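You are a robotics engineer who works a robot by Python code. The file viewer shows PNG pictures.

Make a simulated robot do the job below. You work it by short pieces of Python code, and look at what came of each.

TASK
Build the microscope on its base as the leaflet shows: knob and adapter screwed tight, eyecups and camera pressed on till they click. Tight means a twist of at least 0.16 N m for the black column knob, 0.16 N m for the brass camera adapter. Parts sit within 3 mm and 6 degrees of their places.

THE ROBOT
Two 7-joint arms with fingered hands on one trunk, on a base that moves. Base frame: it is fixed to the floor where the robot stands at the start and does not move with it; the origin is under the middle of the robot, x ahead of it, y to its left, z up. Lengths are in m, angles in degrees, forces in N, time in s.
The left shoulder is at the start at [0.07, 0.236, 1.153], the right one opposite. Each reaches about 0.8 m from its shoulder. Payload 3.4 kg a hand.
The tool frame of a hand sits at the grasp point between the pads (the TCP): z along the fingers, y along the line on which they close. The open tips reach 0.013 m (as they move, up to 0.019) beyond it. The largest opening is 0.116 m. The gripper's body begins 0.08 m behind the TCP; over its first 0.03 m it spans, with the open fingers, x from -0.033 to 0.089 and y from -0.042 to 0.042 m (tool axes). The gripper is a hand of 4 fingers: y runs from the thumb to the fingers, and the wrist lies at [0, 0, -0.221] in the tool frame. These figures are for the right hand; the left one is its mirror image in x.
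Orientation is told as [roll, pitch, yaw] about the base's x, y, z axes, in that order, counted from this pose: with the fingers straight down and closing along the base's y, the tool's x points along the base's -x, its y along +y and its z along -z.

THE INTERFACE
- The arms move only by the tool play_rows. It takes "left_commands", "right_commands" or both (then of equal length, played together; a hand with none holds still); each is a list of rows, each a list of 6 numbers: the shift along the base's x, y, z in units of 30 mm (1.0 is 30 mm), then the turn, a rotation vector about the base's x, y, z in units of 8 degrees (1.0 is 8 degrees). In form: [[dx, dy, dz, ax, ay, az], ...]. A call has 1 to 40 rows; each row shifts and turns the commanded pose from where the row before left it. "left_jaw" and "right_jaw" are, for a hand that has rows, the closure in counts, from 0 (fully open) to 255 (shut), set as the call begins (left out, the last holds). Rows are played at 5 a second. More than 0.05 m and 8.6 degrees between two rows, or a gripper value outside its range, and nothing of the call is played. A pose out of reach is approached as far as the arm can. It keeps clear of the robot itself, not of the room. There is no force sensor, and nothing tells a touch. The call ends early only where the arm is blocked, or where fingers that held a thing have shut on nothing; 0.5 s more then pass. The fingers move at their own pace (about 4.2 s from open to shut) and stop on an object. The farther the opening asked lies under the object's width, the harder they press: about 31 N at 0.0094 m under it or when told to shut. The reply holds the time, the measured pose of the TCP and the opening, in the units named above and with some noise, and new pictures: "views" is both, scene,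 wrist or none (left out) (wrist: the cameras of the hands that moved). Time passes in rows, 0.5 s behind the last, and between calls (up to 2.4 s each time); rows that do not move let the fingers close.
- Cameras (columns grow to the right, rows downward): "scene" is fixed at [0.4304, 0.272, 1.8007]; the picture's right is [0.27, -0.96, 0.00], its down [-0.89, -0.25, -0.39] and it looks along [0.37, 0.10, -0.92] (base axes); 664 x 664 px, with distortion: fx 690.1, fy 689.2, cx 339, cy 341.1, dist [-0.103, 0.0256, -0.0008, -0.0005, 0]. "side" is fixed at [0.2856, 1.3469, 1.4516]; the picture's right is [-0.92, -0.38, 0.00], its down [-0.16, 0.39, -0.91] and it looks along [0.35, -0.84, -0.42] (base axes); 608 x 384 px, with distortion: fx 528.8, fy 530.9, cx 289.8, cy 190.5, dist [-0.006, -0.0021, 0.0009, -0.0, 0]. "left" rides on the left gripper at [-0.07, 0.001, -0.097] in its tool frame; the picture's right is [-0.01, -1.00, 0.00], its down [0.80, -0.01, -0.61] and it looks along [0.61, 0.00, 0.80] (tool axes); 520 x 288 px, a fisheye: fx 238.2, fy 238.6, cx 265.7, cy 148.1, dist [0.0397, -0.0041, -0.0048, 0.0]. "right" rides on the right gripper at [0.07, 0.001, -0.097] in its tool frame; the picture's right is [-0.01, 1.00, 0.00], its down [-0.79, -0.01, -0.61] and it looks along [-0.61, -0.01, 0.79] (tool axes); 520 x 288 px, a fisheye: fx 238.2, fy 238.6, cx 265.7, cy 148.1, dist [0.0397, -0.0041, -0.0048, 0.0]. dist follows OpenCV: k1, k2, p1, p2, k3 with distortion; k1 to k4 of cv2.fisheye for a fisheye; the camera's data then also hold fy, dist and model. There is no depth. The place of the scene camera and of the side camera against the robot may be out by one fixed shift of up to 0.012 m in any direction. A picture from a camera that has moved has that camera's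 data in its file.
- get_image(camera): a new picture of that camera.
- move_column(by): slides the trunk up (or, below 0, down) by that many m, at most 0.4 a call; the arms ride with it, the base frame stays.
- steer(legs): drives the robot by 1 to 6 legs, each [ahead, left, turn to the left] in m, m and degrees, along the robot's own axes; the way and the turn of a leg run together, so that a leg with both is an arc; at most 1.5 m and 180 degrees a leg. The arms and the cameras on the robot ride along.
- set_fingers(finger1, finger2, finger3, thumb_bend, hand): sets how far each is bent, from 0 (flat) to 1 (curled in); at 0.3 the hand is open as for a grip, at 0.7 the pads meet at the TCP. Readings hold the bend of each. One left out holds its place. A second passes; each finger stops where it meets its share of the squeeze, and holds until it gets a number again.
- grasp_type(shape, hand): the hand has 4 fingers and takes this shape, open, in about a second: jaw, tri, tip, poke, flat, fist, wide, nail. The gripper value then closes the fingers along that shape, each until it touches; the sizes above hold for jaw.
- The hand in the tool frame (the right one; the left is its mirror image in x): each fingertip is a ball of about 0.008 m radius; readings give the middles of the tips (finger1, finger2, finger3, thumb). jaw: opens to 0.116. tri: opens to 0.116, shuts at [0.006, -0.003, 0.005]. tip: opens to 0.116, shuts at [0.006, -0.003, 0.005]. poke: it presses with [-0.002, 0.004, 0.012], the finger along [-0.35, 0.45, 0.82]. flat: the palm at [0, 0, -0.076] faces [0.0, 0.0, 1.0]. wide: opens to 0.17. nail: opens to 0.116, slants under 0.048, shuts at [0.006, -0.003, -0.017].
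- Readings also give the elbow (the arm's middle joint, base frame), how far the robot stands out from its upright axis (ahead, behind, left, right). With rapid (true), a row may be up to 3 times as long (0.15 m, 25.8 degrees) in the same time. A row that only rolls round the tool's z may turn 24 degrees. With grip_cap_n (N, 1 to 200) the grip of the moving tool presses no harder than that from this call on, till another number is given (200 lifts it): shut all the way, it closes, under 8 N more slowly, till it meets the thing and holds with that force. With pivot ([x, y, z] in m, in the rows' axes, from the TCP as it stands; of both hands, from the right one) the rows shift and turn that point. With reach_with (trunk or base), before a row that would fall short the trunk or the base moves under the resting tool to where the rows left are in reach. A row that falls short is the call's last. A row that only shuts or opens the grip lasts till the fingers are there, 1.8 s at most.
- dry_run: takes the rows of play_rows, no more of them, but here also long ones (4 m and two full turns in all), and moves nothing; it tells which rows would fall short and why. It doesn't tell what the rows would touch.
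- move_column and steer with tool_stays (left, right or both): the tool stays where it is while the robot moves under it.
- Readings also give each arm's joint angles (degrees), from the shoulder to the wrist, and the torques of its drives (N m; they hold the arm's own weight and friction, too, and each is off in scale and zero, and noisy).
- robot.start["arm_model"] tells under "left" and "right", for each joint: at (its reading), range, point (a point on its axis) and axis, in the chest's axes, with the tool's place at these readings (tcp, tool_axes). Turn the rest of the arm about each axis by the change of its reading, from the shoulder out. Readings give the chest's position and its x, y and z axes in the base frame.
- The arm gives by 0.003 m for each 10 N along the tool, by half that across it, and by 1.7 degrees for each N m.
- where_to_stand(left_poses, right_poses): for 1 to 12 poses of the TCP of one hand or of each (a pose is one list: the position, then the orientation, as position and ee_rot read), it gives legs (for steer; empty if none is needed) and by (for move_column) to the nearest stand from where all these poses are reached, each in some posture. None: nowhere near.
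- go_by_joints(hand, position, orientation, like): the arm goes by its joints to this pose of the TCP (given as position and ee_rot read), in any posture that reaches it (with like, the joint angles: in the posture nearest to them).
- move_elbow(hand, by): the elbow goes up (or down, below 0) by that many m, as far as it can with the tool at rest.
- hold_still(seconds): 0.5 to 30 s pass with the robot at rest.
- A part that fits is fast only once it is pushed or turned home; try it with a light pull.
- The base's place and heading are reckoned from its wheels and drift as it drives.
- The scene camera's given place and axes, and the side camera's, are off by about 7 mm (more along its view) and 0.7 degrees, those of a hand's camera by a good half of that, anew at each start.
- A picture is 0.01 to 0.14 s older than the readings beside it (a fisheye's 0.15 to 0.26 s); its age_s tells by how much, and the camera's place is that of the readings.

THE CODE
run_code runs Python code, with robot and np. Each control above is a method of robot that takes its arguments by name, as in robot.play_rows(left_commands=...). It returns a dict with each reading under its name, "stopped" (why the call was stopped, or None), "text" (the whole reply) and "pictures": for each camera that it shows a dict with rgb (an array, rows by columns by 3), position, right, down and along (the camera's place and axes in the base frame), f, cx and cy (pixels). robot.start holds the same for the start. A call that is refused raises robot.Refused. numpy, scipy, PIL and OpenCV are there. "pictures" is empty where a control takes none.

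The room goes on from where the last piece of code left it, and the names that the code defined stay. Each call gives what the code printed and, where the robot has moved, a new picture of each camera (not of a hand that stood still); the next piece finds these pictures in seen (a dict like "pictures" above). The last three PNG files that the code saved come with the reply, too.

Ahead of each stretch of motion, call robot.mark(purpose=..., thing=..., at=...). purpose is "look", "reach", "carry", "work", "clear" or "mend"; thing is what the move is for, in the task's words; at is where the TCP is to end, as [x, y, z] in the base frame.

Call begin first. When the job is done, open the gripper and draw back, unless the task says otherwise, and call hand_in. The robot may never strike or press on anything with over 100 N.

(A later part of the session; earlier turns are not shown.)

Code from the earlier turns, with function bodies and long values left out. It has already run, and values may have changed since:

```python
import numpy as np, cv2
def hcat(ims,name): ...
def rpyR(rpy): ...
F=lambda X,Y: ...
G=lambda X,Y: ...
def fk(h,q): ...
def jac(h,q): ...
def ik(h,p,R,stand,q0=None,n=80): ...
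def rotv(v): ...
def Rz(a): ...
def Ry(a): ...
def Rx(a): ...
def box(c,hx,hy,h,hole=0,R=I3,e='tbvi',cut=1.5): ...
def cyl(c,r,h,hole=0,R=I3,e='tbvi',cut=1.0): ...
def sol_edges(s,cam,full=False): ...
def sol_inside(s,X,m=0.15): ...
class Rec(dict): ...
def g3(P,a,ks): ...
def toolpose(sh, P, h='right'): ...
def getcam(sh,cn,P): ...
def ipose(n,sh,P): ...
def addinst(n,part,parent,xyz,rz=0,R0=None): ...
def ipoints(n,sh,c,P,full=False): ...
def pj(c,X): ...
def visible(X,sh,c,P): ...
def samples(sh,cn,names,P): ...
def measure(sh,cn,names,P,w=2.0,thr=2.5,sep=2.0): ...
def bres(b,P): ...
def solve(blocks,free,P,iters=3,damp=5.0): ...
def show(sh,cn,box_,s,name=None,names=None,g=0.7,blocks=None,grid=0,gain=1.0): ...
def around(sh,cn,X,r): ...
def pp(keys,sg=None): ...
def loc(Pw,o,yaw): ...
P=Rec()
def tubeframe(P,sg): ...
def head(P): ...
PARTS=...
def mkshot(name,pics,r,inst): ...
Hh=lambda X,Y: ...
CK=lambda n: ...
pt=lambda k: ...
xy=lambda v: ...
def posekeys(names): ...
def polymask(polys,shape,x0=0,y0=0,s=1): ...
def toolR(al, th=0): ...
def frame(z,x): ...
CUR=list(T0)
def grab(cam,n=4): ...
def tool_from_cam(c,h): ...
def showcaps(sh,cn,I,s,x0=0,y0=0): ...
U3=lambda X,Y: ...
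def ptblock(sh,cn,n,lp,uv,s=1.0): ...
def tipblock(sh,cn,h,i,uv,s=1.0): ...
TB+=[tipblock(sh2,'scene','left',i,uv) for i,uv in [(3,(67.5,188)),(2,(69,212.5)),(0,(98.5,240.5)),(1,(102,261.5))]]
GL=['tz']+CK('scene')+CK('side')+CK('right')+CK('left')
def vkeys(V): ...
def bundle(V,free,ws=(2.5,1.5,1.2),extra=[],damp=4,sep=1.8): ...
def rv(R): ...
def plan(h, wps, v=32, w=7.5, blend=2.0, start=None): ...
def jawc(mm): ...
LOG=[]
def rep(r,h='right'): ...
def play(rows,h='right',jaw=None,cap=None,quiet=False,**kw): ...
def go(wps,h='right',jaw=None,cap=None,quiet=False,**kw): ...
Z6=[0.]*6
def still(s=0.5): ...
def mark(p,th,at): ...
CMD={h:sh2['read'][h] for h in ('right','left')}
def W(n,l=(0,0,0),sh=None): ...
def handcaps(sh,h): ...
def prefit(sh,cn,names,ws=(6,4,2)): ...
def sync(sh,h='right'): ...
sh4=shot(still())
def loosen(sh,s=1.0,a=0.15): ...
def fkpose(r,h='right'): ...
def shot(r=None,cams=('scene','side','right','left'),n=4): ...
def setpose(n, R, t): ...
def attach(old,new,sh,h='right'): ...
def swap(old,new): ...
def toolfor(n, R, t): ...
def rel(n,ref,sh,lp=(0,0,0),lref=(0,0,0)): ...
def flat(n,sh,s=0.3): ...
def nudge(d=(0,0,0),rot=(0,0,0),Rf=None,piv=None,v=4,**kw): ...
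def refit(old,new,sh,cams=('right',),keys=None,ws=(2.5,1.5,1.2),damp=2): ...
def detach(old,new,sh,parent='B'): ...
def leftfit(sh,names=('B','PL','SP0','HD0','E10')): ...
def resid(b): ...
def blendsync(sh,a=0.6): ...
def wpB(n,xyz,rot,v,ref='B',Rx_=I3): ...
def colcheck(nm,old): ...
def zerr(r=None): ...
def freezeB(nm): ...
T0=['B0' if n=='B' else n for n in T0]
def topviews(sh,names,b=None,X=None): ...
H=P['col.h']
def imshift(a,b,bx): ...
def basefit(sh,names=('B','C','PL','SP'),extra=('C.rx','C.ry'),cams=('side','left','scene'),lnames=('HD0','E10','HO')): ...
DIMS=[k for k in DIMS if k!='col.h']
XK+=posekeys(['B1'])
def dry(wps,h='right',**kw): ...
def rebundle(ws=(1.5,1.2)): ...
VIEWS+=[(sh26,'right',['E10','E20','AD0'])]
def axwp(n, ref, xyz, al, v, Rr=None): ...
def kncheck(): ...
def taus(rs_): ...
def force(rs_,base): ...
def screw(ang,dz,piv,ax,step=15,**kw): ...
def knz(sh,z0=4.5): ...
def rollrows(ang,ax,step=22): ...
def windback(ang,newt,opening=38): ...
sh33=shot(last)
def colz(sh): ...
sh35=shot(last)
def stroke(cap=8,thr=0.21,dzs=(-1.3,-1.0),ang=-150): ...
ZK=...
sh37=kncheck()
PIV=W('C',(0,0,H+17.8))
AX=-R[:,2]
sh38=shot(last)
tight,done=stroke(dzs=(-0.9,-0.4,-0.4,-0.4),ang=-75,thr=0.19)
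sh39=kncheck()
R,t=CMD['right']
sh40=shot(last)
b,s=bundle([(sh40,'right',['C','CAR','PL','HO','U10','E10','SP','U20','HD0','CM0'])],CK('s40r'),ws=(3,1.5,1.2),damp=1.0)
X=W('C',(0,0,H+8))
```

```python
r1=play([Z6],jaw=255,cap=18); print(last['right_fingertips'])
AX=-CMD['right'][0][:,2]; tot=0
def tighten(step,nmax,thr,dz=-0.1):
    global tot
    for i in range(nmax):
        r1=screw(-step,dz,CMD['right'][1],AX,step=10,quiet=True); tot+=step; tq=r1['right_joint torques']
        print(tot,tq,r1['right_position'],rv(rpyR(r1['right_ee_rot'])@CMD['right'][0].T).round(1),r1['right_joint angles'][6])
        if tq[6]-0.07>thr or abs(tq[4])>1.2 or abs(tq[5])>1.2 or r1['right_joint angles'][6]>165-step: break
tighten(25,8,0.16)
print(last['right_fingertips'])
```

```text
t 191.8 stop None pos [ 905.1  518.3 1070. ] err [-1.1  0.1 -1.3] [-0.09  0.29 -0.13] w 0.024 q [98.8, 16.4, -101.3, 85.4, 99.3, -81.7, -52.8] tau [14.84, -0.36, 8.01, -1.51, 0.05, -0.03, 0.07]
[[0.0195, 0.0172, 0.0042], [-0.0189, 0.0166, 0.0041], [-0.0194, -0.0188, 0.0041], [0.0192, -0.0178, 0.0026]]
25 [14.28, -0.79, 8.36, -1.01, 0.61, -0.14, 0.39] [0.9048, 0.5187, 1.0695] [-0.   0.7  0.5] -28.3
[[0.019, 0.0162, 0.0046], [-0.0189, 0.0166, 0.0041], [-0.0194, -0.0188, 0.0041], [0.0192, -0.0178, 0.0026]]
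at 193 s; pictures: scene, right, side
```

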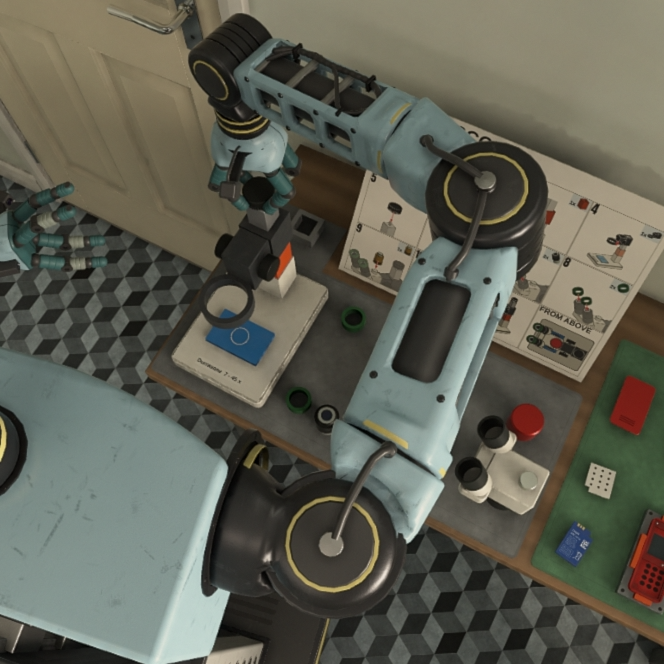

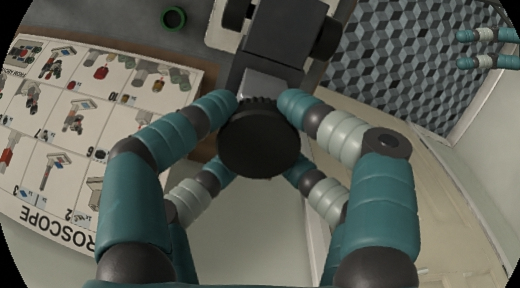

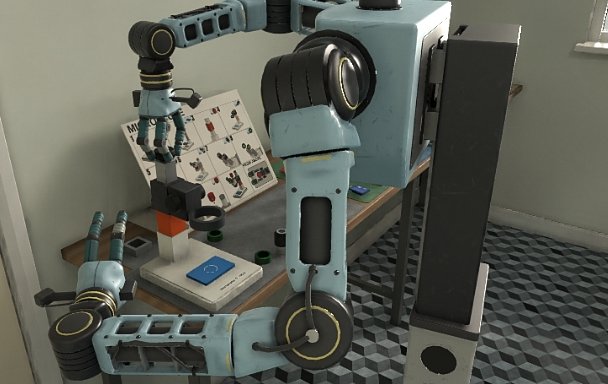

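```python
r1=still(); print(r1['right_joint torques'])
if r1['right_joint torques'][6]>0.30:
    addinst('KN','kn2','C',(0,0,H+1.5)); swap('KNh','KN')
    R,t=CMD['right']
    Rg=toolR(P['HD0.rz']+180,0); pre=W('HD0',(7,0,82+42))
    wps=[(t+[0,0,6],None,3),(t+[0,0,40],None,16),(t+[-50,-130,40],toolR(150)),(pre+[10,10,70],toolR(80)),(pre,Rg,18)]
    dry(wps)
    mark('clear','black column knob',t+[0,0,40])
    play([Z6],jaw=jawc(40))
    mark('reach','microscope head',W('HD0',(7,0,82)))
    go(wps,jaw=jawc(74))
    sh41=shot(still())
    show(sh41,'right',(0,0,520,288),3,'a.png',g=0.8)
```

```text
[14.47, -0.74, 8.2, -1.44, 0.61, -0.14, 0.36]
26 rows ok
t 194.9 stop None pos [ 904.1  518.5 1070.3] err [-2.1  0.3 -0.9] [-0.19  0.56 -0.03] w 0.0406 q [98.7, 16.2, -101.1, 85.2, 99.5, -82.0, -27.9] tau [13.22, -0.86, 6.95, -1.55, 0.09, -0.15, 0.07]
t 201.7 stop None pos [674.6  99.5 924.2] err [-2.3 -0.1 -1.5] [ 0.36 -0.2   0.09] w 0.0738 q [96.9, 115.2, -125.8, 127.4, 68.8, -68.5, 32.2] tau [0.74, -2.63, 5.15, 1.29, 0.03, -0.03, 0.1]
s41 tool [674.9  99.4 924.9] [   0.13    0.36 -105.3 ] read [-0.4  0.3 -0.8] fk [-0.9 -2.6 -0.5] [ 0.07 -0.2   0.02] cmd [2.  0.2 0.8] [-0.31  0.22 -0.1 ]
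at 202 s; pictures: scene, right, side, a.png
```

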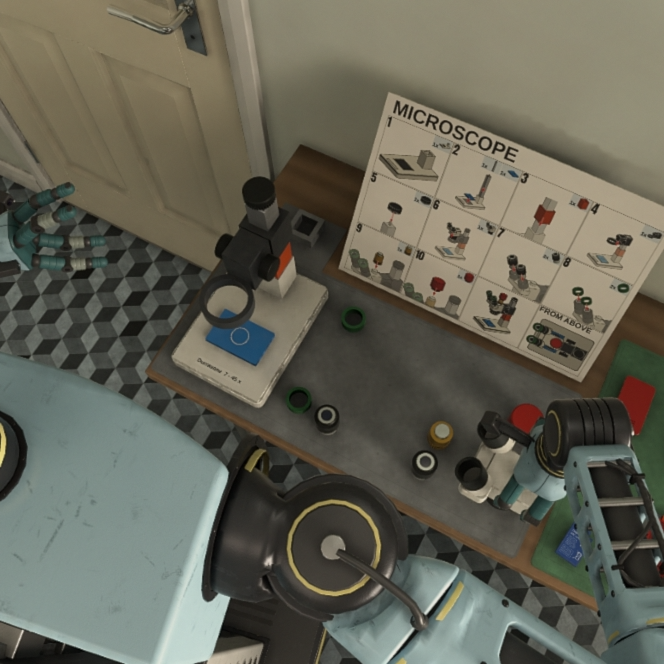

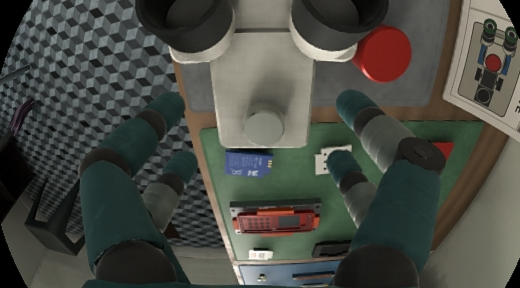

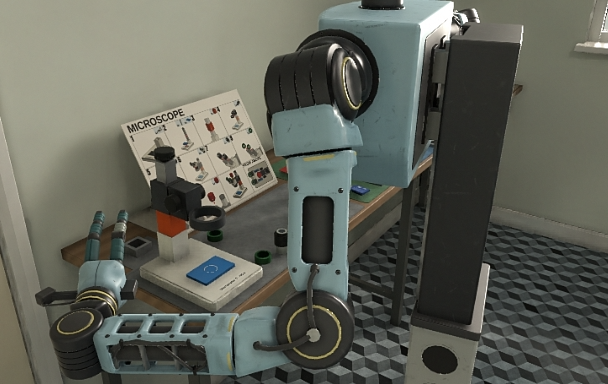

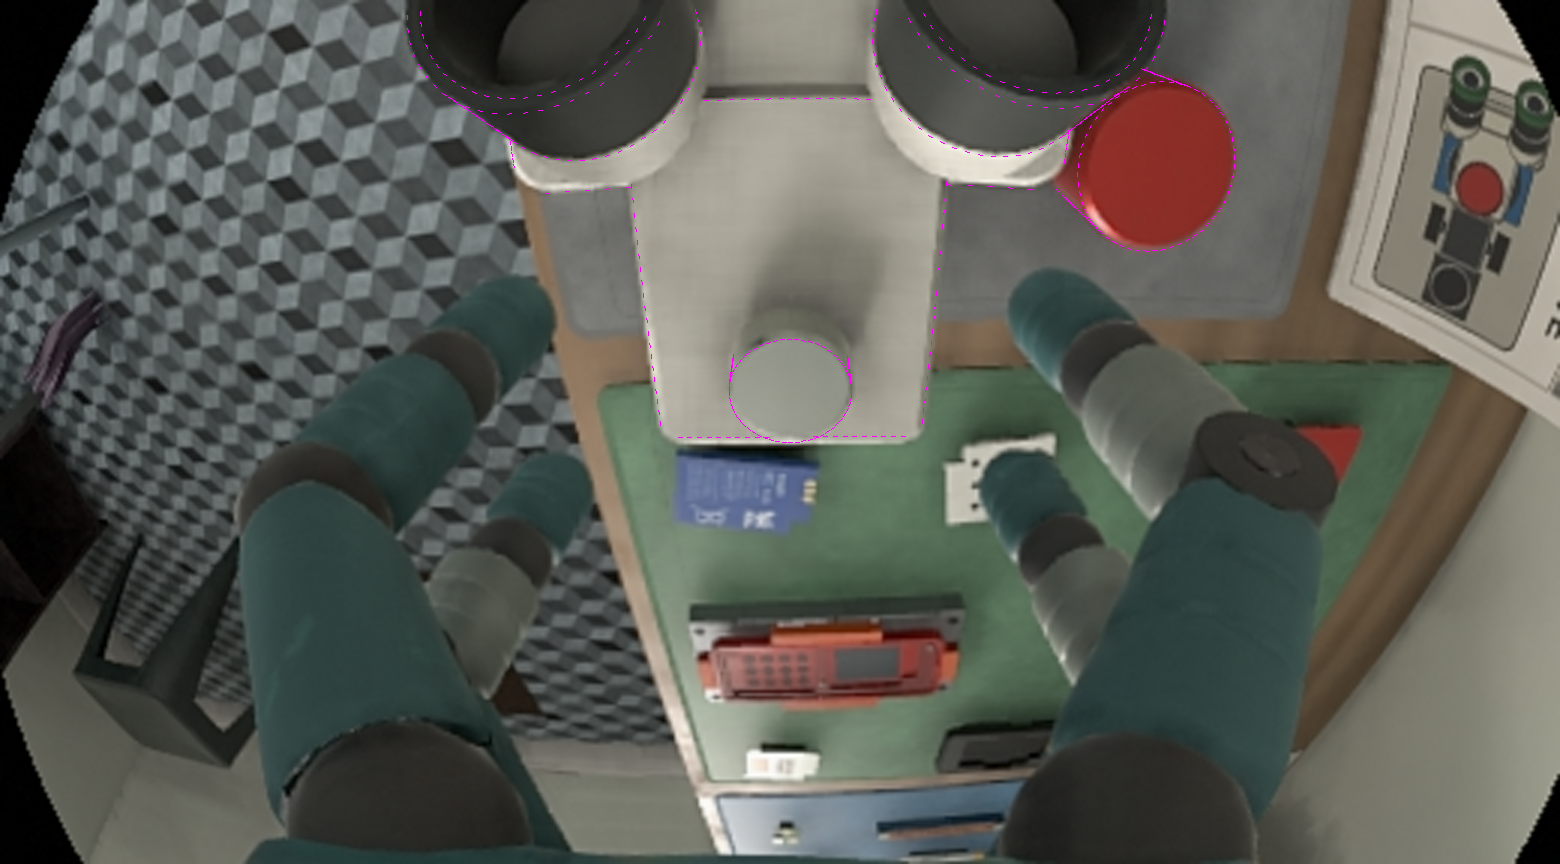

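```python
N41=['HD0','CM0']
prefit(sh41,'right',N41,ws=(2,1.5)); VIEWS+=[(sh41,'right',N41)]
VIEWS=[(a,b_,[n for n in c_ if n!='KN0']) for a,b_,c_ in VIEWS]; DIMS=[k for k in DIMS if not k.startswith('kn')]
P['hd.ti']=15.4
bl,sg=rebundle(ws=(2.5,1.5,1.2))
pp([k for k in DIMS if k[:2] in('hd','ep')]+['tz']+CK('right')+CK('s41r')+posekeys(['HD0']),sg)
show(sh41,'right',(130,0,400,160),5.5,'a.png',g=0.5,blocks=bl)
b=basefit(sh41,names=('B','C','PL','SP','CAR'),extra=['C.rx','C.ry']+CK('CAR'),lnames=('E10','HO'))
blendsync(sh41,0.6)
Rg=toolR(P['HD0.rz']+180,0); tg=W('HD0',(7,0,82))
go([(tg+[0,0,10],Rg,14),(tg,Rg,7)],jaw=jawc(67))
play([Z6],jaw=255,cap=200); print(last['right_fingertips'])
sh42=shot(still())
show(sh42,'right',(0,0,520,288),3,'b.png',g=0.6)
```

```text
median 0.969 n 297
s41r.x -0.22, s41r.y -0.69, s41r.z -0.99, s41r.rx 0.21, s41r.ry -0.26, s41r.rz -0.13
median 0.333 n 8852
ep.r0 14.34(0.07), ep.h0 21.38(0.12), ep.r1 18.02(0.03), ep.h1 47.66(0.12), ep.r2 12.01(0.04), ep.h2 53.89(0.12), ep.r3 8.36(0.03), hd.r 28.87(0.10), hd.h0 39.09(0.30), hd.h1 94.00(0.24), hd.xb 32.30(0.23), hd.xf -40.23(0.24), hd.w 28.67(0.07), hd.sx 12.70(0.28), hd.sr 11.50(0.07), hd.sh 104.72(0.32), hd.bx -43.32(0.33), hd.bhx 18.83(0.25), hd.bw 51.89(0.11), hd.b0 73.37(0.25), hd.b1 90.61(0.24), hd.tx -63.41(0.25), hd.ty 32.03(0.07), hd.tz 123.36(0.19), hd.ta 29.80(0.19), hd.tr 18.46(0.06), hd.ti 16.36(0.08), hd.tl 25.23(0.19), tz 801.95(0.60), right.x -0.37(0.29), right.y 2.53(0.29), right.z 0.44(0.57), right.rx -0.11(0.04), right.ry 0.01(0.05), right.rz -0.09(0.08), s41r.x -0.13(0.42), s41r.y -0.23(0.41), s41r.z -0.75(0.30), s41r.rx 0.02(0.10), s41r.ry -0.16(0.07), s41r.rz -0.19(0.07), HD0.x 678.82(0.38), HD0.y 106.74(0.39), HD0.rz -105.47(0.09)
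median 0.236 n 94
s41l.x -0.39, s41l.y -0.52, s41l.z 0.60, s41l.rx -0.06, s41l.ry -0.02, s41l.rz -0.06
median 0.379 n 1367
C.rx 0.02(0.08), C.ry -0.21(0.06), CAR.x 0.20(0.16), CAR.y -0.14(0.25), CAR.z 140.96(0.19), CAR.rx -0.03(0.16), CAR.ry -0.72(0.13), CAR.rz -0.04(0.15), B.x 906.75(0.12), B.y 517.46(0.16), B.rz -12.90(0.11), s41l.x -0.35(0.29), s41l.y -0.89(0.33), s41l.z 1.02(0.30), s41l.rx -0.03(0.06), s41l.ry 0.07(0.05), s41l.rz -0.06(0.06)
t 203.8 stop None pos [677.4  99.  884. ] err [ 0.4 -1.   0. ] [0.25 0.14 0.17] w 0.066 q [85.1, 106.0, -124.6, 122.0, 68.1, -56.7, 37.3] tau [1.82, -0.49, 5.45, 0.51, 0.05, -0.03, 0.08]
t 205.1 stop None pos [677.7 100.7 882.8] err [ 0.7  0.7 -1.2] [0.15 0.17 0.17] w 0.0513 q [85.1, 106.0, -124.8, 122.1, 67.8, -56.6, 37.5] tau [2.2, 0.39, 5.98, 0.7, -0.04, 0.02, 0.16]
[[0.0196, 0.0343, 0.0044], [-0.0188, 0.0342, 0.0045], [-0.0193, -0.0335, 0.0045], [0.0184, -0.0336, 0.0047]]
s42 tool [676.6 100.  883.5] [  -0.23    0.06 -105.31] read [ 1.1  0.7 -0.7] fk [-1.9 -1.7 -0.6] [ 0.19 -0.17 -0.01] cmd [ 0.4 -0.   0.4] [-0.12 -0.21 -0.16]
at 206 s; pictures: scene, right, side, a.png, b.png
```

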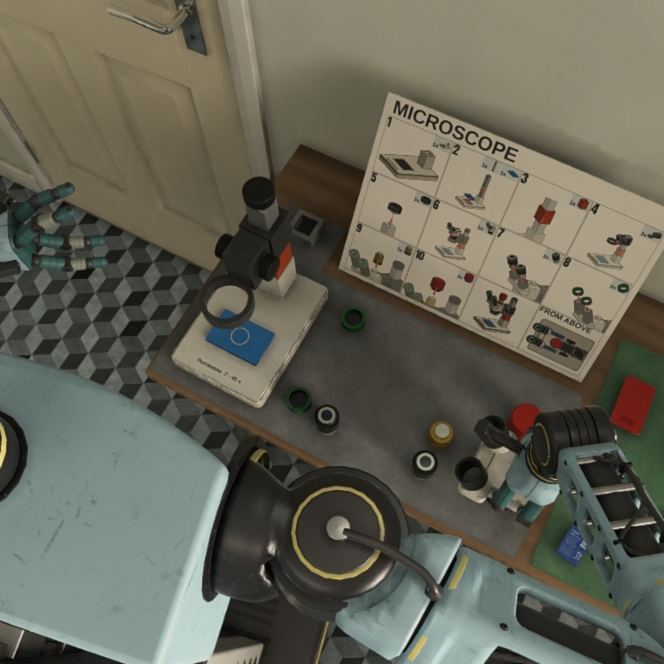

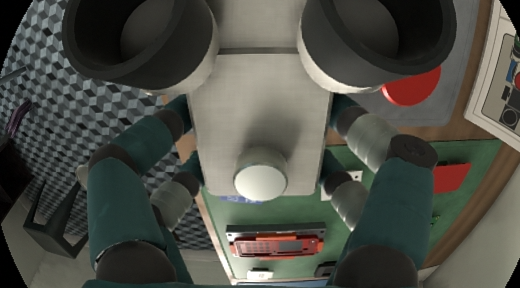

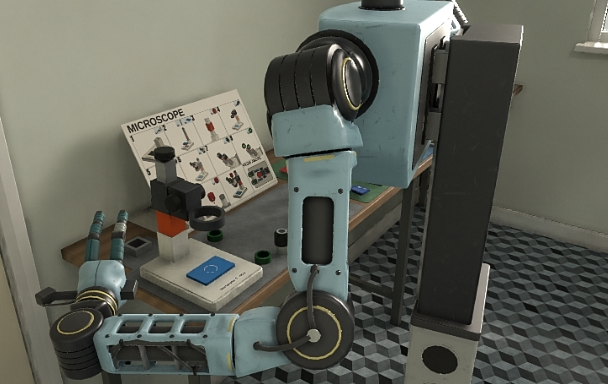

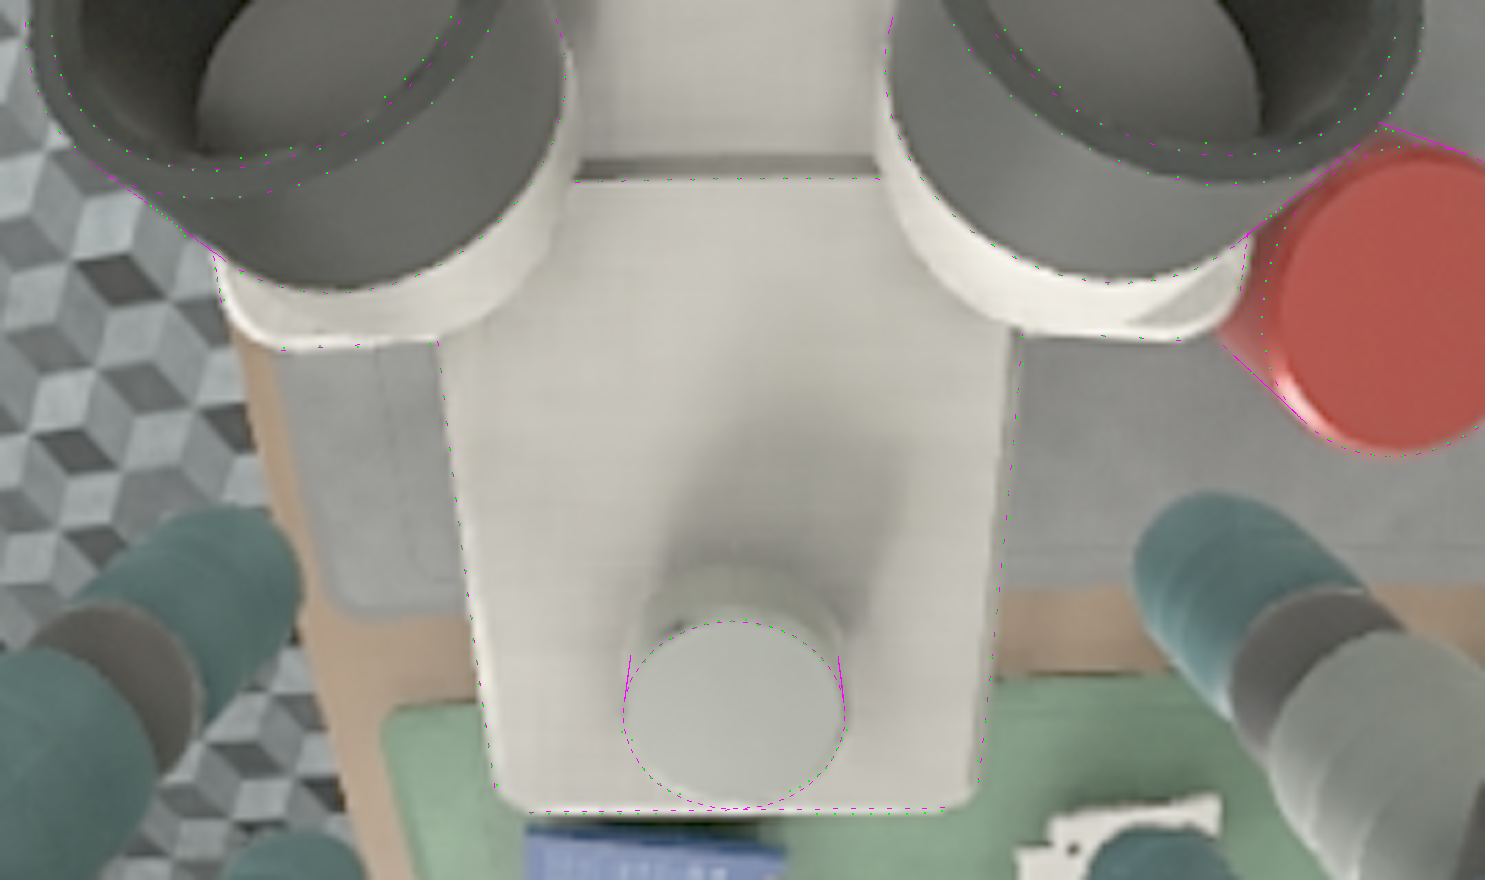

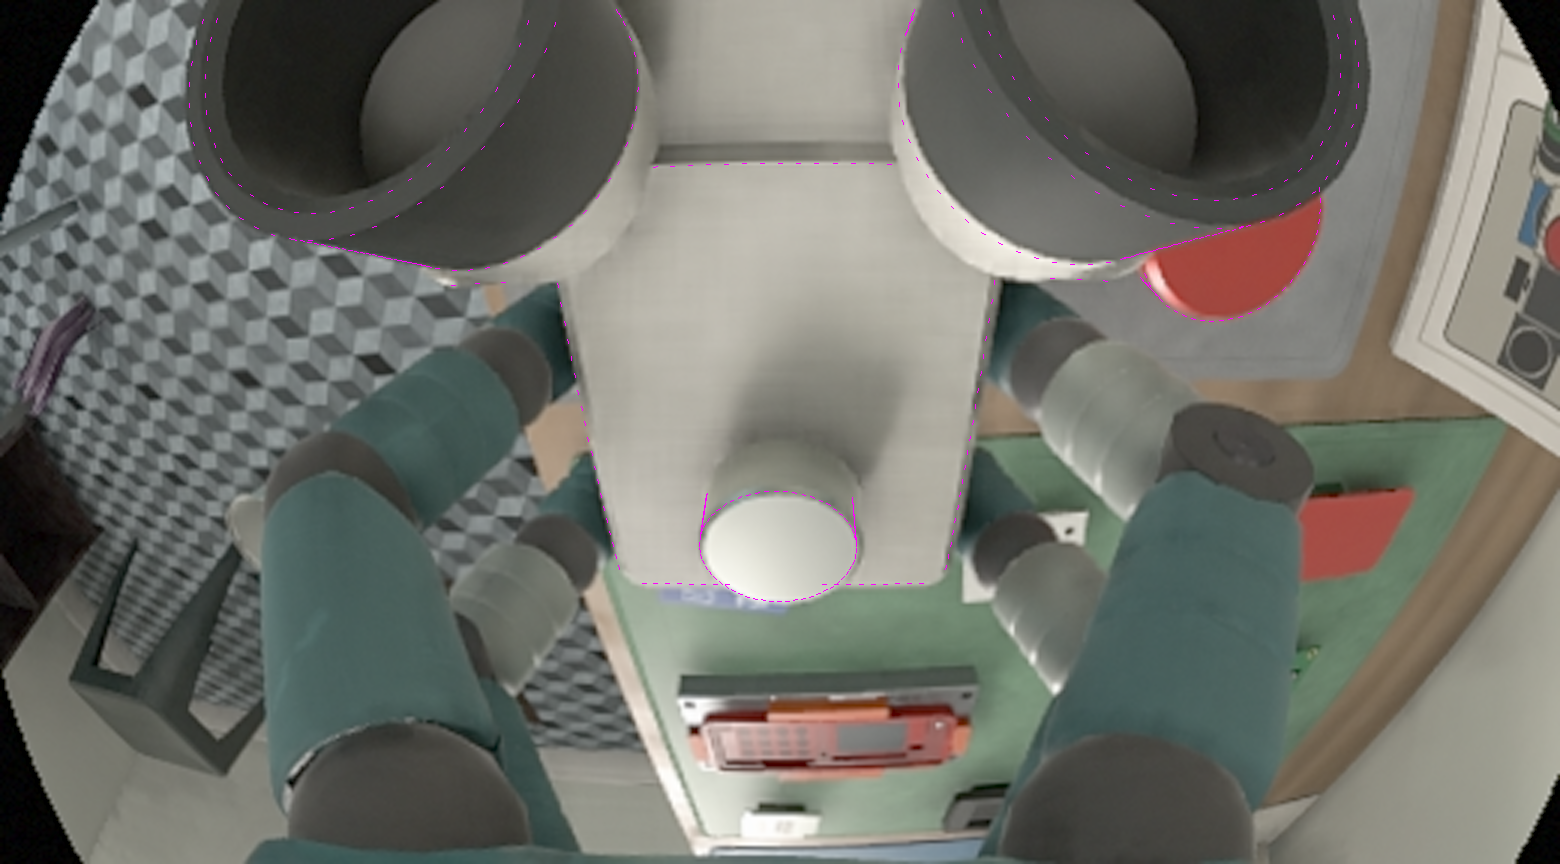

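```python
P['hd.ti']=14.6
prefit(sh42,'right',['HD0','CM0'],ws=(3,1.5))
attach('HD0','HDh',sh42); swap('HD0','HDh'); sh42['inst']=list(CUR)
VIEWS+=[(sh42,'right',['HDh','CM0']),(sh42,'scene',['HDh'])]; XK+=CK('HDh')
EXTRA=[flat('PLh',sh4),flat('HDh',sh42)]
def rebundle(ws=(1.5,1.2)):
    return bundle(VIEWS,DIMS+posekeys([n for n in T0 if n!='KN0'])+GL+vkeys(VIEWS)+XK,extra=TB+EXTRA,ws=ws)
bl,sg=rebundle(ws=(2.5,1.5,1.2))
pp([k for k in DIMS if k[:2] in('hd',)]+['tz']+CK('right')+CK('s42r')+CK('HDh'),sg)
R,t=CMD['right']; RING=np.array([P['car.cx'],0,P['car.rh']])
TILT=np.array([0,-4.5,0])
wps=[(t+[0,0,20],None,7),(t+[15,0,85],None,20),(np.array([790,270,1040]),toolR(135),28),wpB('HDh',RING+[-18,-80,30],TILT,26,'CAR'),wpB('HDh',RING+[-3,0,26],TILT,16,'CAR'),wpB('HDh',RING+[1.3,0,8],TILT,6,'CAR')]
dry(wps); mark('carry','microscope head',W('CAR',RING+[7,0,82-39]))
go(wps)
sh43=shot(still(1.0)); print(last['right_fingertips'])
leftfit(sh43,('B','PL','E10','HO','SP','CAR'))
b=refit('HDh','HDh2',sh43,ws=(4,2,1.5,1.2))
def views3(sh,names,X,b=None,name='b.png',k=1.0):
    return hcat([show(sh,'left',around(sh,'left',X,50*k),5.5/k,names=names,blocks=b).rotate(90,expand=True),show(sh,'side',around(sh,'side',X,35*k),7.5/k,names=names,blocks=b),show(sh,'scene',around(sh,'scene',X,50*k),5/k,names=names,blocks=b)],name)
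views3(sh43,['CAR','HDh2'],W('CAR',RING+[0,0,25]));
```

```text
median 0.724 n 291
s42r.x -0.48, s42r.y -0.36, s42r.z -0.69, s42r.rx -0.09, s42r.ry -0.06, s42r.rz -0.16
median 0.34 n 9526
hd.r 28.90(0.10), hd.h0 39.08(0.30), hd.h1 93.92(0.21), hd.xb 32.82(0.23), hd.xf -40.17(0.23), hd.w 28.71(0.06), hd.sx 12.50(0.28), hd.sr 11.31(0.06), hd.sh 105.10(0.28), hd.bx -43.29(0.32), hd.bhx 18.86(0.24), hd.bw 51.95(0.10), hd.b0 73.35(0.25), hd.b1 90.57(0.23), hd.tx -63.41(0.23), hd.ty 32.07(0.05), hd.tz 123.28(0.18), hd.ta 29.97(0.13), hd.tr 18.47(0.04), hd.ti 14.56(0.07), hd.tl 25.19(0.14), tz 802.00(0.60), right.x -0.44(0.27), right.y 2.51(0.27), right.z 0.48(0.56), right.rx -0.11(0.04), right.ry -0.00(0.05), right.rz -0.10(0.07), s42r.x -0.41(0.37), s42r.y -0.40(0.36), s42r.z -0.42(0.35), s42r.rx -0.02(0.10), s42r.ry -0.03(0.08), s42r.rz -0.04(0.08), HDh.x -7.75(0.37), HDh.y 0.90(0.29), HDh.z -80.82(0.60), HDh.rx 0.04(0.08), HDh.ry 0.08(0.10), HDh.rz 0.04(0.08)
33 rows ok
t 213.2 stop None pos [ 799.5  540.1 1048.5] err [-0.6 -0.9 -2. ] [-0.22 -0.14  0.06] w 0.0516 q [94.6, 17.3, -98.0, 110.6, 86.5, -84.1, 16.2] tau [13.3, 0.0, 9.85, -0.76, -0.01, -0.14, 0.09]
s43 tool [ 799.6  540.5 1049. ] [ -0.49  -5.46 -12.89] read [-0.  -0.4 -0.5] fk [-2.1 -0.5  1.7] [ 0.07 -0.13 -0.06] cmd [0.5 0.5 1.5] [ 0.3   0.09 -0.06]
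[[0.0196, 0.0343, 0.0044], [-0.0188, 0.0342, 0.0045], [-0.0183, -0.033, 0.0044], [0.0184, -0.0336, 0.0047]]
median 0.29 n 416
s43l.x 0.07, s43l.y 0.12, s43l.z 0.72, s43l.rx 0.01, s43l.ry 0.06, s43l.rz -0.01
median 0.849 n 222
HDh2.x -7.89(0.13), HDh2.y 0.69(0.17), HDh2.z -80.92(0.06), HDh2.rx -0.18(0.10), HDh2.ry -0.08(0.07), HDh2.rz 0.06(0.05)
at 214 s; pictures: scene, right, side, b.png
```

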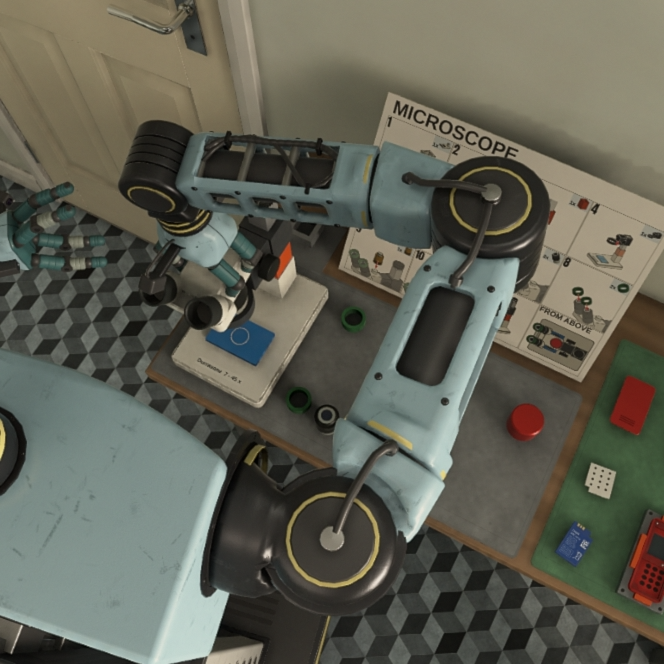

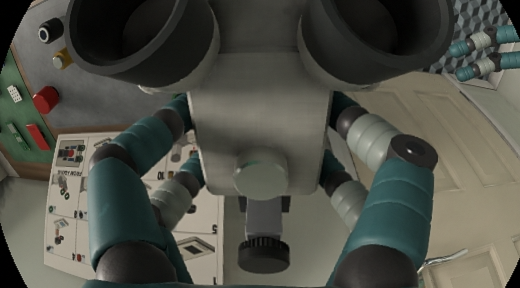

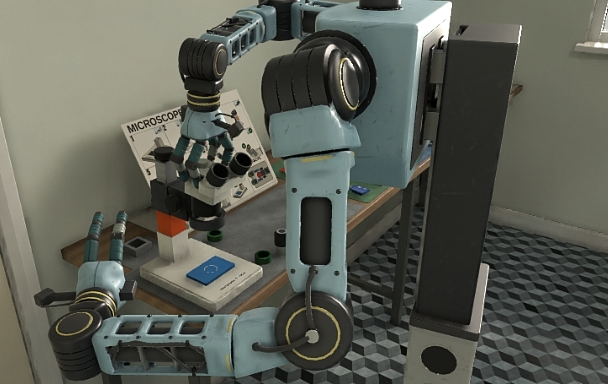

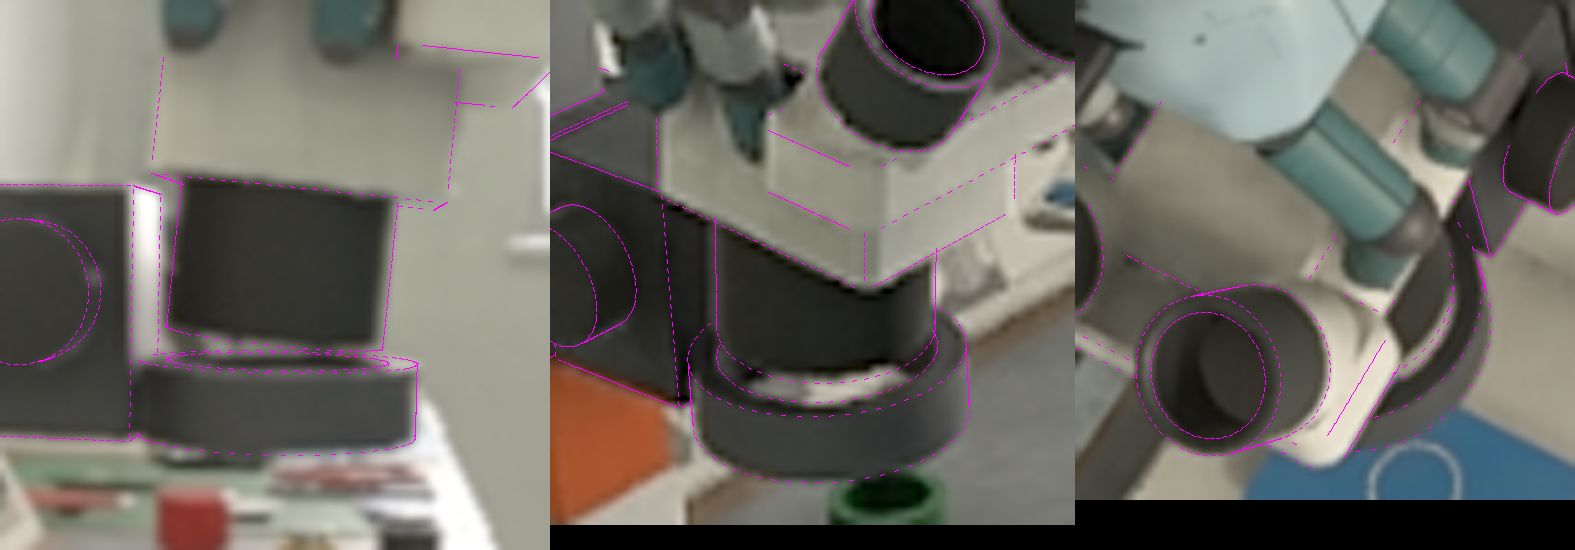

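```python
def head(P):
    L=[cyl([0,0,P['hd.z0']],P['hd.r'],P['hd.h0']-P['hd.z0'],e='bv'),box([(P['hd.xb']+P['hd.xf'])/2,0,P['hd.h0']],(P['hd.xb']-P['hd.xf'])/2,P['hd.w'],P['hd.h1']-P['hd.h0'],cut=4,e='tb'),
       cyl([P['hd.sx'],0,P['hd.h1']],P['hd.sr'],P['hd.sh']-P['hd.h1'],e='tv'),box([P['hd.bx'],0,P['hd.b0']],P['hd.bhx'],P['hd.bw'],P['hd.b1']-P['hd.b0'],cut=6,e='tb')]
    for sg in (1,-1):
        R,t=tubeframe(P,sg); L+=[cyl(t-R[:,2]*P['hd.tl'],P['hd.tr'],P['hd.tl'],hole=P['hd.ti'],R=R),cyl(t-R[:,2]*(P['hd.tl']+25),P['hd.tr'],25,R=R,e='')]
    return L
PARTS['hd']=head; P['hd.z0']=0.8
b,s=bundle([(sh43,c,['HDh2','CAR','SP','B']) for c in ('side','left','scene')]+[(sh43,'right',['HDh2','CM0','AD0','E20','C'])],CK('HDh2')+CK('s43r')+CK('s43l')+['hd.z0'],ws=(2.5,1.5,1.2),damp=1.0); pp(CK('HDh2')+CK('s43r')+CK('s43l')+['hd.z0'],s)
print(rel('HDh2','CAR',sh43,lref=RING)); resid([x for x in b if x['n'] in('HDh2','CAR','C')])
views3(sh43,['CAR','HDh2'],W('CAR',RING+[0,0,8]),b,k=0.62);
show(sh43,'right',(215,170,315,288),7,'a.png',names=[],g=0.55)
```

```text
median 0.462 n 1655
HDh2.x -6.57(0.09), HDh2.y 0.87(0.12), HDh2.z -81.15(0.05), HDh2.rx -0.06(0.07), HDh2.ry -0.79(0.04), HDh2.rz 0.03(0.03), s43r.x 0.03(0.09), s43r.y 0.57(0.07), s43r.z 1.01(0.12), s43r.rx -0.00(0.02), s43r.ry 0.07(0.06), s43r.rz 0.06(0.04), s43l.x 0.20(0.29), s43l.y -0.41(0.28), s43l.z 0.60(0.27), s43l.rx -0.04(0.07), s43l.ry 0.09(0.05), s43l.rz -0.01(0.07), hd.z0 -0.02(0.34)
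(array([ 2.19, -0.42,  7.25]), array([-0.38, -5.46,  0.12]))
side HDh2 {'0b': (0.1, 20), '0v0': (-0.05, 3), '0v1': (0.42, 6), '1b0': (0.29, 19), '1b1': (-0.47, 11), '1t0': (1.16, 2), '1t2': (0.18, 2), '2t': (0.04, 7), '2v0': (-0.01, 1), '3b0': (0.13, 12), '3b1': (0.05, 23), '3t0': (-0.0, 12), '3t1': (-0.23, 9), '3t3': (0.01, 2), '4b': (0.14, 17), '4i': (-0.47, 2), '4t': (0.44, 3), '6b': (0.08, 9), '6i': (-0.12, 2), '6t': (0.02, 3)}
side CAR {'0b0': (-0.3, 8), '0i0': (0.22, 6), '0i1': (-0.03, 10), '0t0': (0.11, 9), '0t3': (0.22, 2), '0v0': (-0.21, 21), '0v1': (-0.22, 6), '1b0': (-0.36, 9), '1t0': (0.35, 8), '1v0': (0.16, 5), '1v1': (0.39, 9), '2b': (0.1, 11), '2t': (0.29, 25), '4b': (-0.05, 15), '4i': (-0.15, 8), '4t': (0.17, 24)}
left HDh2 {'0b': (-0.22, 5), '0v0': (0.0, 19), '0v1': (-0.18, 3), '1b0': (0.35, 15), '1b1': (-0.54, 2), '1t0': (0.65, 7), '2t': (0.82, 9), '2v0': (0.13, 1), '3b0': (-0.11, 11), '3b1': (-0.34, 11), '3b2': (0.69, 5), '3b3': (0.21, 3), '3t0': (-0.01, 12), '4b': (0.02, 17), '4t': (0.01, 20), '4v0': (-0.36, 7), '4v1': (-0.27, 6)}
left CAR {'0t0': (-0.05, 15), '0v0': (-0.09, 23), '1b0': (-0.22, 18), '1t0': (0.11, 19), '1t1': (-0.3, 2), '1v1': (0.04, 19), '2t': (0.23, 7), '4b': (-0.02, 21), '4t': (0.41, 2), '4v0': (0.31, 7)}
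scene HDh2 {'0b': (0.17, 3), '1b2': (0.02, 3), '1t0': (0.77, 9), '1t1': (0.21, 9), '1t2': (-0.52, 10), '1t3': (-0.72, 1), '3b1': (0.07, 9), '3b2': (0.02, 14), '3t1': (-0.14, 6), '3t2': (-0.05, 21), '3t3': (-0.18, 4), '4b': (0.09, 15), '4i': (0.24, 13), '4t': (0.07, 16), '6b': (0.01, 23), '6i': (0.03, 41), '6t': (-0.0, 38)}
scene CAR {'0b2': (0.01, 1), '1b2': (-0.3, 7), '1t2': (-0.5, 1), '1v2': (-0.18, 14), '1v3': (-0.4, 1), '3b': (-0.27, 12), '3t': (-0.13, 34), '3v0': (-0.23, 1), '3v1': (0.25, 1), '4b': (-0.02, 15), '4i': (0.13, 5), '4t': (0.05, 10)}
right HDh2 {'1t0': (0.1, 20), '1t1': (0.23, 14), '1t2': (-0.05, 20), '1t3': (0.24, 14), '2t': (0.27, 40), '2v0': (0.05, 6), '2v1': (1.54, 2), '3t3': (-0.46, 6), '4b': (-0.01, 19), '4i': (0.56, 9), '4t': (0.01, 20), '4v0': (0.03, 14), '6b': (-0.04, 20), '6i': (0.02, 4), '6t': (0.03, 22), '6v1': (-0.08, 16)}
right C {'0t0': (1.5, 2), '0t1': (1.18, 15), '0t2': (-0.21, 6), '0v1': (-0.1, 3), '0v2': (-0.43, 3)}
at 214 s; pictures: b.png, a.png
```

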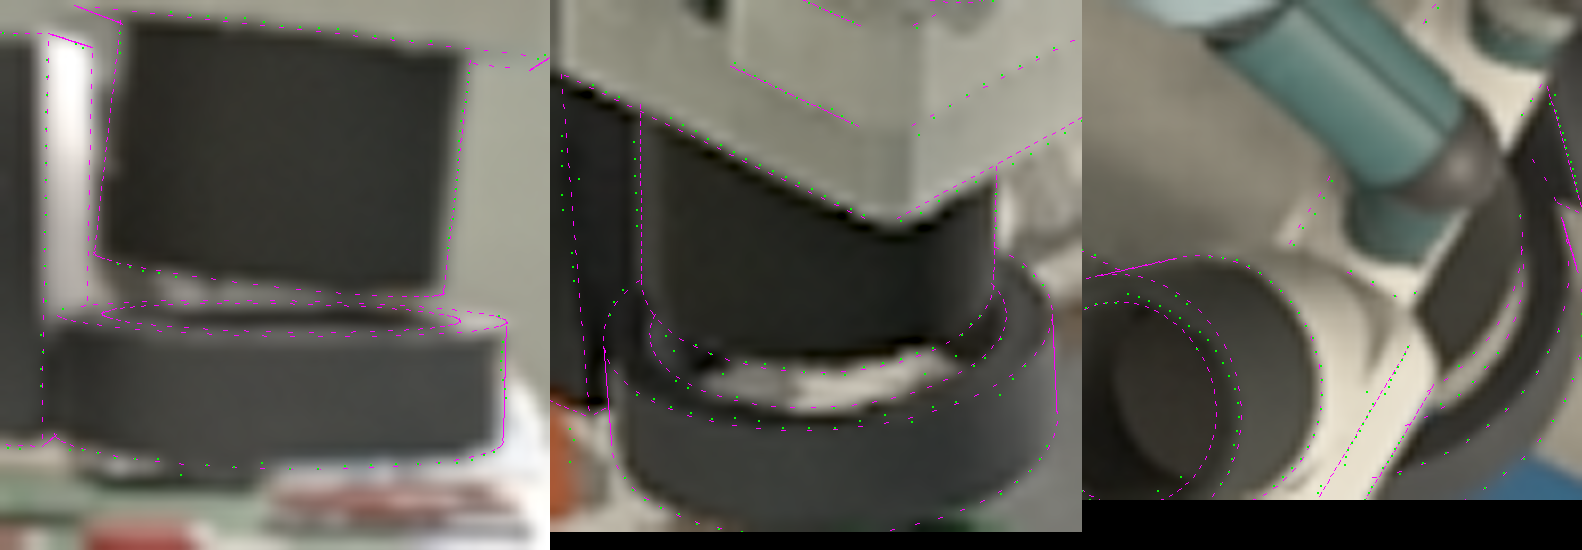

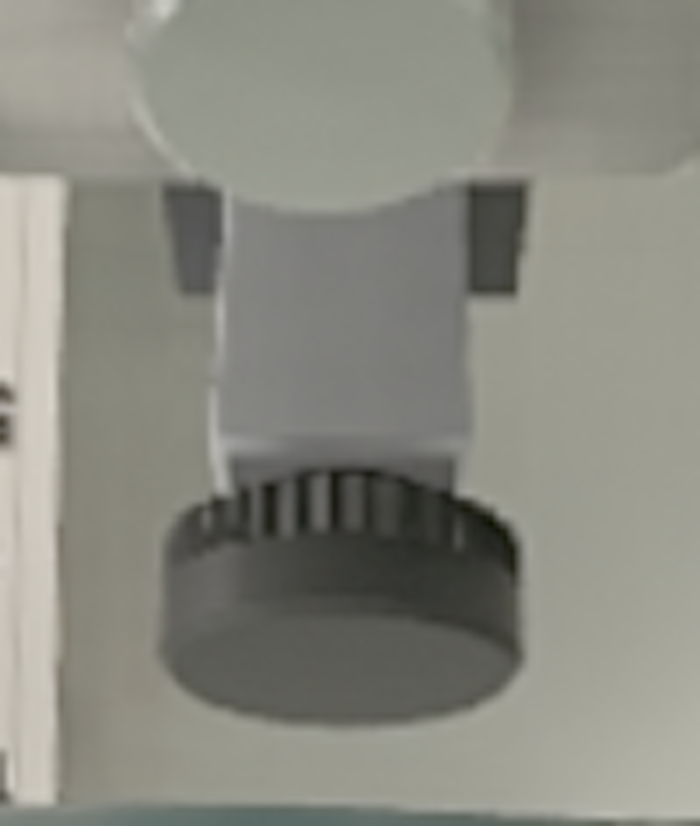

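```python
TAU0=taus([l[0] for l in LOG[-2:]]); blendsync(sh43,0.6)
hw=lambda d,tl,v: wpB('HDh2',RING+d,TILT*tl,v,'CAR')
r1=go([hw([1.2,0,0.8],1,2),hw([-0.9,0,0],1,1.3),hw([-0.7,0,-2.5],.85,1.5),hw([-0.3,0,-4.5],.5,2)],blend=1,w=2); f=force([r1],TAU0); print(f)
if f[2]<4:
    r1=go([hw([0,0,-8],0,2),hw([0,0,-16],0,4)],blend=1,w=2); f=force([r1],TAU0); print(f)
if f[2]<5:
    r1=go([hw([0,0,-33],0,6),hw([0,0,-39],0,2)],blend=1.5); f=force([r1],TAU0); print(f)
sh44=shot(still()); leftfit(sh44,('E10','HO','B','PL'))
b=refit('HDh2','HDh3',sh44,damp=0.3)
b,s=bundle([(sh44,c,['HDh3','CAR','SP','B','PL']) for c in ('side','left','scene')]+[(sh44,'right',['HDh3','CM0','AD0','E20'])],CK('HDh3')+CK('s44r')+CK('s44l')+CK('CAR')+posekeys(['B']),ws=(2.5,1.5,1.2),damp=1.0); pp(CK('HDh3')+CK('s44r')+CK('CAR')+posekeys(['B']),s)
print(rel('HDh3','CAR',sh44,lref=RING))
views3(sh44,['CAR','HDh3'],W('CAR',RING+[0,0,8]),b);
```

```text
t 216.9 stop None pos [ 800.8  539.6 1039.2] err [-1.  -0.9  1. ] [0.04 0.08 0.16] w 0.0514 q [92.4, 18.2, -98.0, 108.3, 87.7, -82.9, 13.0] tau [13.35, -1.33, 9.89, -0.45, 0.38, -0.08, 0.08]
[ 1.61 -1.12 -0.27  0.16 -0.03 -0.01]
t 218.6 stop None pos [ 803.7  538.2 1026.8] err [-1.6 -1.5  0.3] [-0.02  0.25  0.06] w 0.0514 q [91.2, 18.3, -99.1, 106.1, 88.7, -81.3, 10.4] tau [13.9, -0.72, 9.99, -0.3, 0.55, -0.18, -0.01]
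[ 1.77  0.31 -1.69 -0.05 -0.17 -0.1 ]
t 220.5 stop None pos [ 804.6  539.4 1003.1] err [-1.  -0.2 -0.4] [-0.02  0.25  0.06] w 0.0514 q [88.9, 17.8, -100.9, 105.1, 86.0, -79.5, 10.4] tau [13.21, -1.67, 9.41, -0.07, 0.55, 0.0, 0.07]
[ 2.45 -1.38  0.67  0.13 -0.01 -0.02]
s44 tool [ 804.9  538.7 1003.7] [ -0.18   0.23 -12.9 ] read [-0.4  0.7 -0.7] fk [-1.5  0.2  1.5] [ 0.1  -0.23  0.09] cmd [ 0.7  0.9 -0.2] [ 0.02 -0.18 -0.07]
median 0.19 n 221
s44l.x 0.05, s44l.y -0.26, s44l.z 0.29, s44l.rx 0.00, s44l.ry 0.01, s44l.rz -0.01
median 0.493 n 250
HDh3.x -6.44(0.09), HDh3.y 0.86(0.12), HDh3.z -81.24(0.05), HDh3.rx -0.09(0.07), HDh3.ry -1.01(0.04), HDh3.rz -0.27(0.03)
median 0.428 n 1614
HDh3.x -6.46(0.09), HDh3.y 0.77(0.13), HDh3.z -81.23(0.05), HDh3.rx -0.14(0.07), HDh3.ry -1.00(0.04), HDh3.rz -0.28(0.03), s44r.x 0.29(0.10), s44r.y 0.71(0.09), s44r.z 0.84(0.15), s44r.rx 0.02(0.02), s44r.ry -0.15(0.07), s44r.rz 0.07(0.04), CAR.x -0.03(0.21), CAR.y -0.43(0.40), CAR.z 140.82(0.23), CAR.rx -0.10(0.33), CAR.ry -0.89(0.16), CAR.rz -0.17(0.23), B.x 906.75(0.12), B.y 517.35(0.18), B.rz -12.81(0.14)
(array([ -0.11,  -0.1 , -37.58]), array([-0.02, -0.01, -0.12]))
at 221 s; pictures: scene, right, side, b.png
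```

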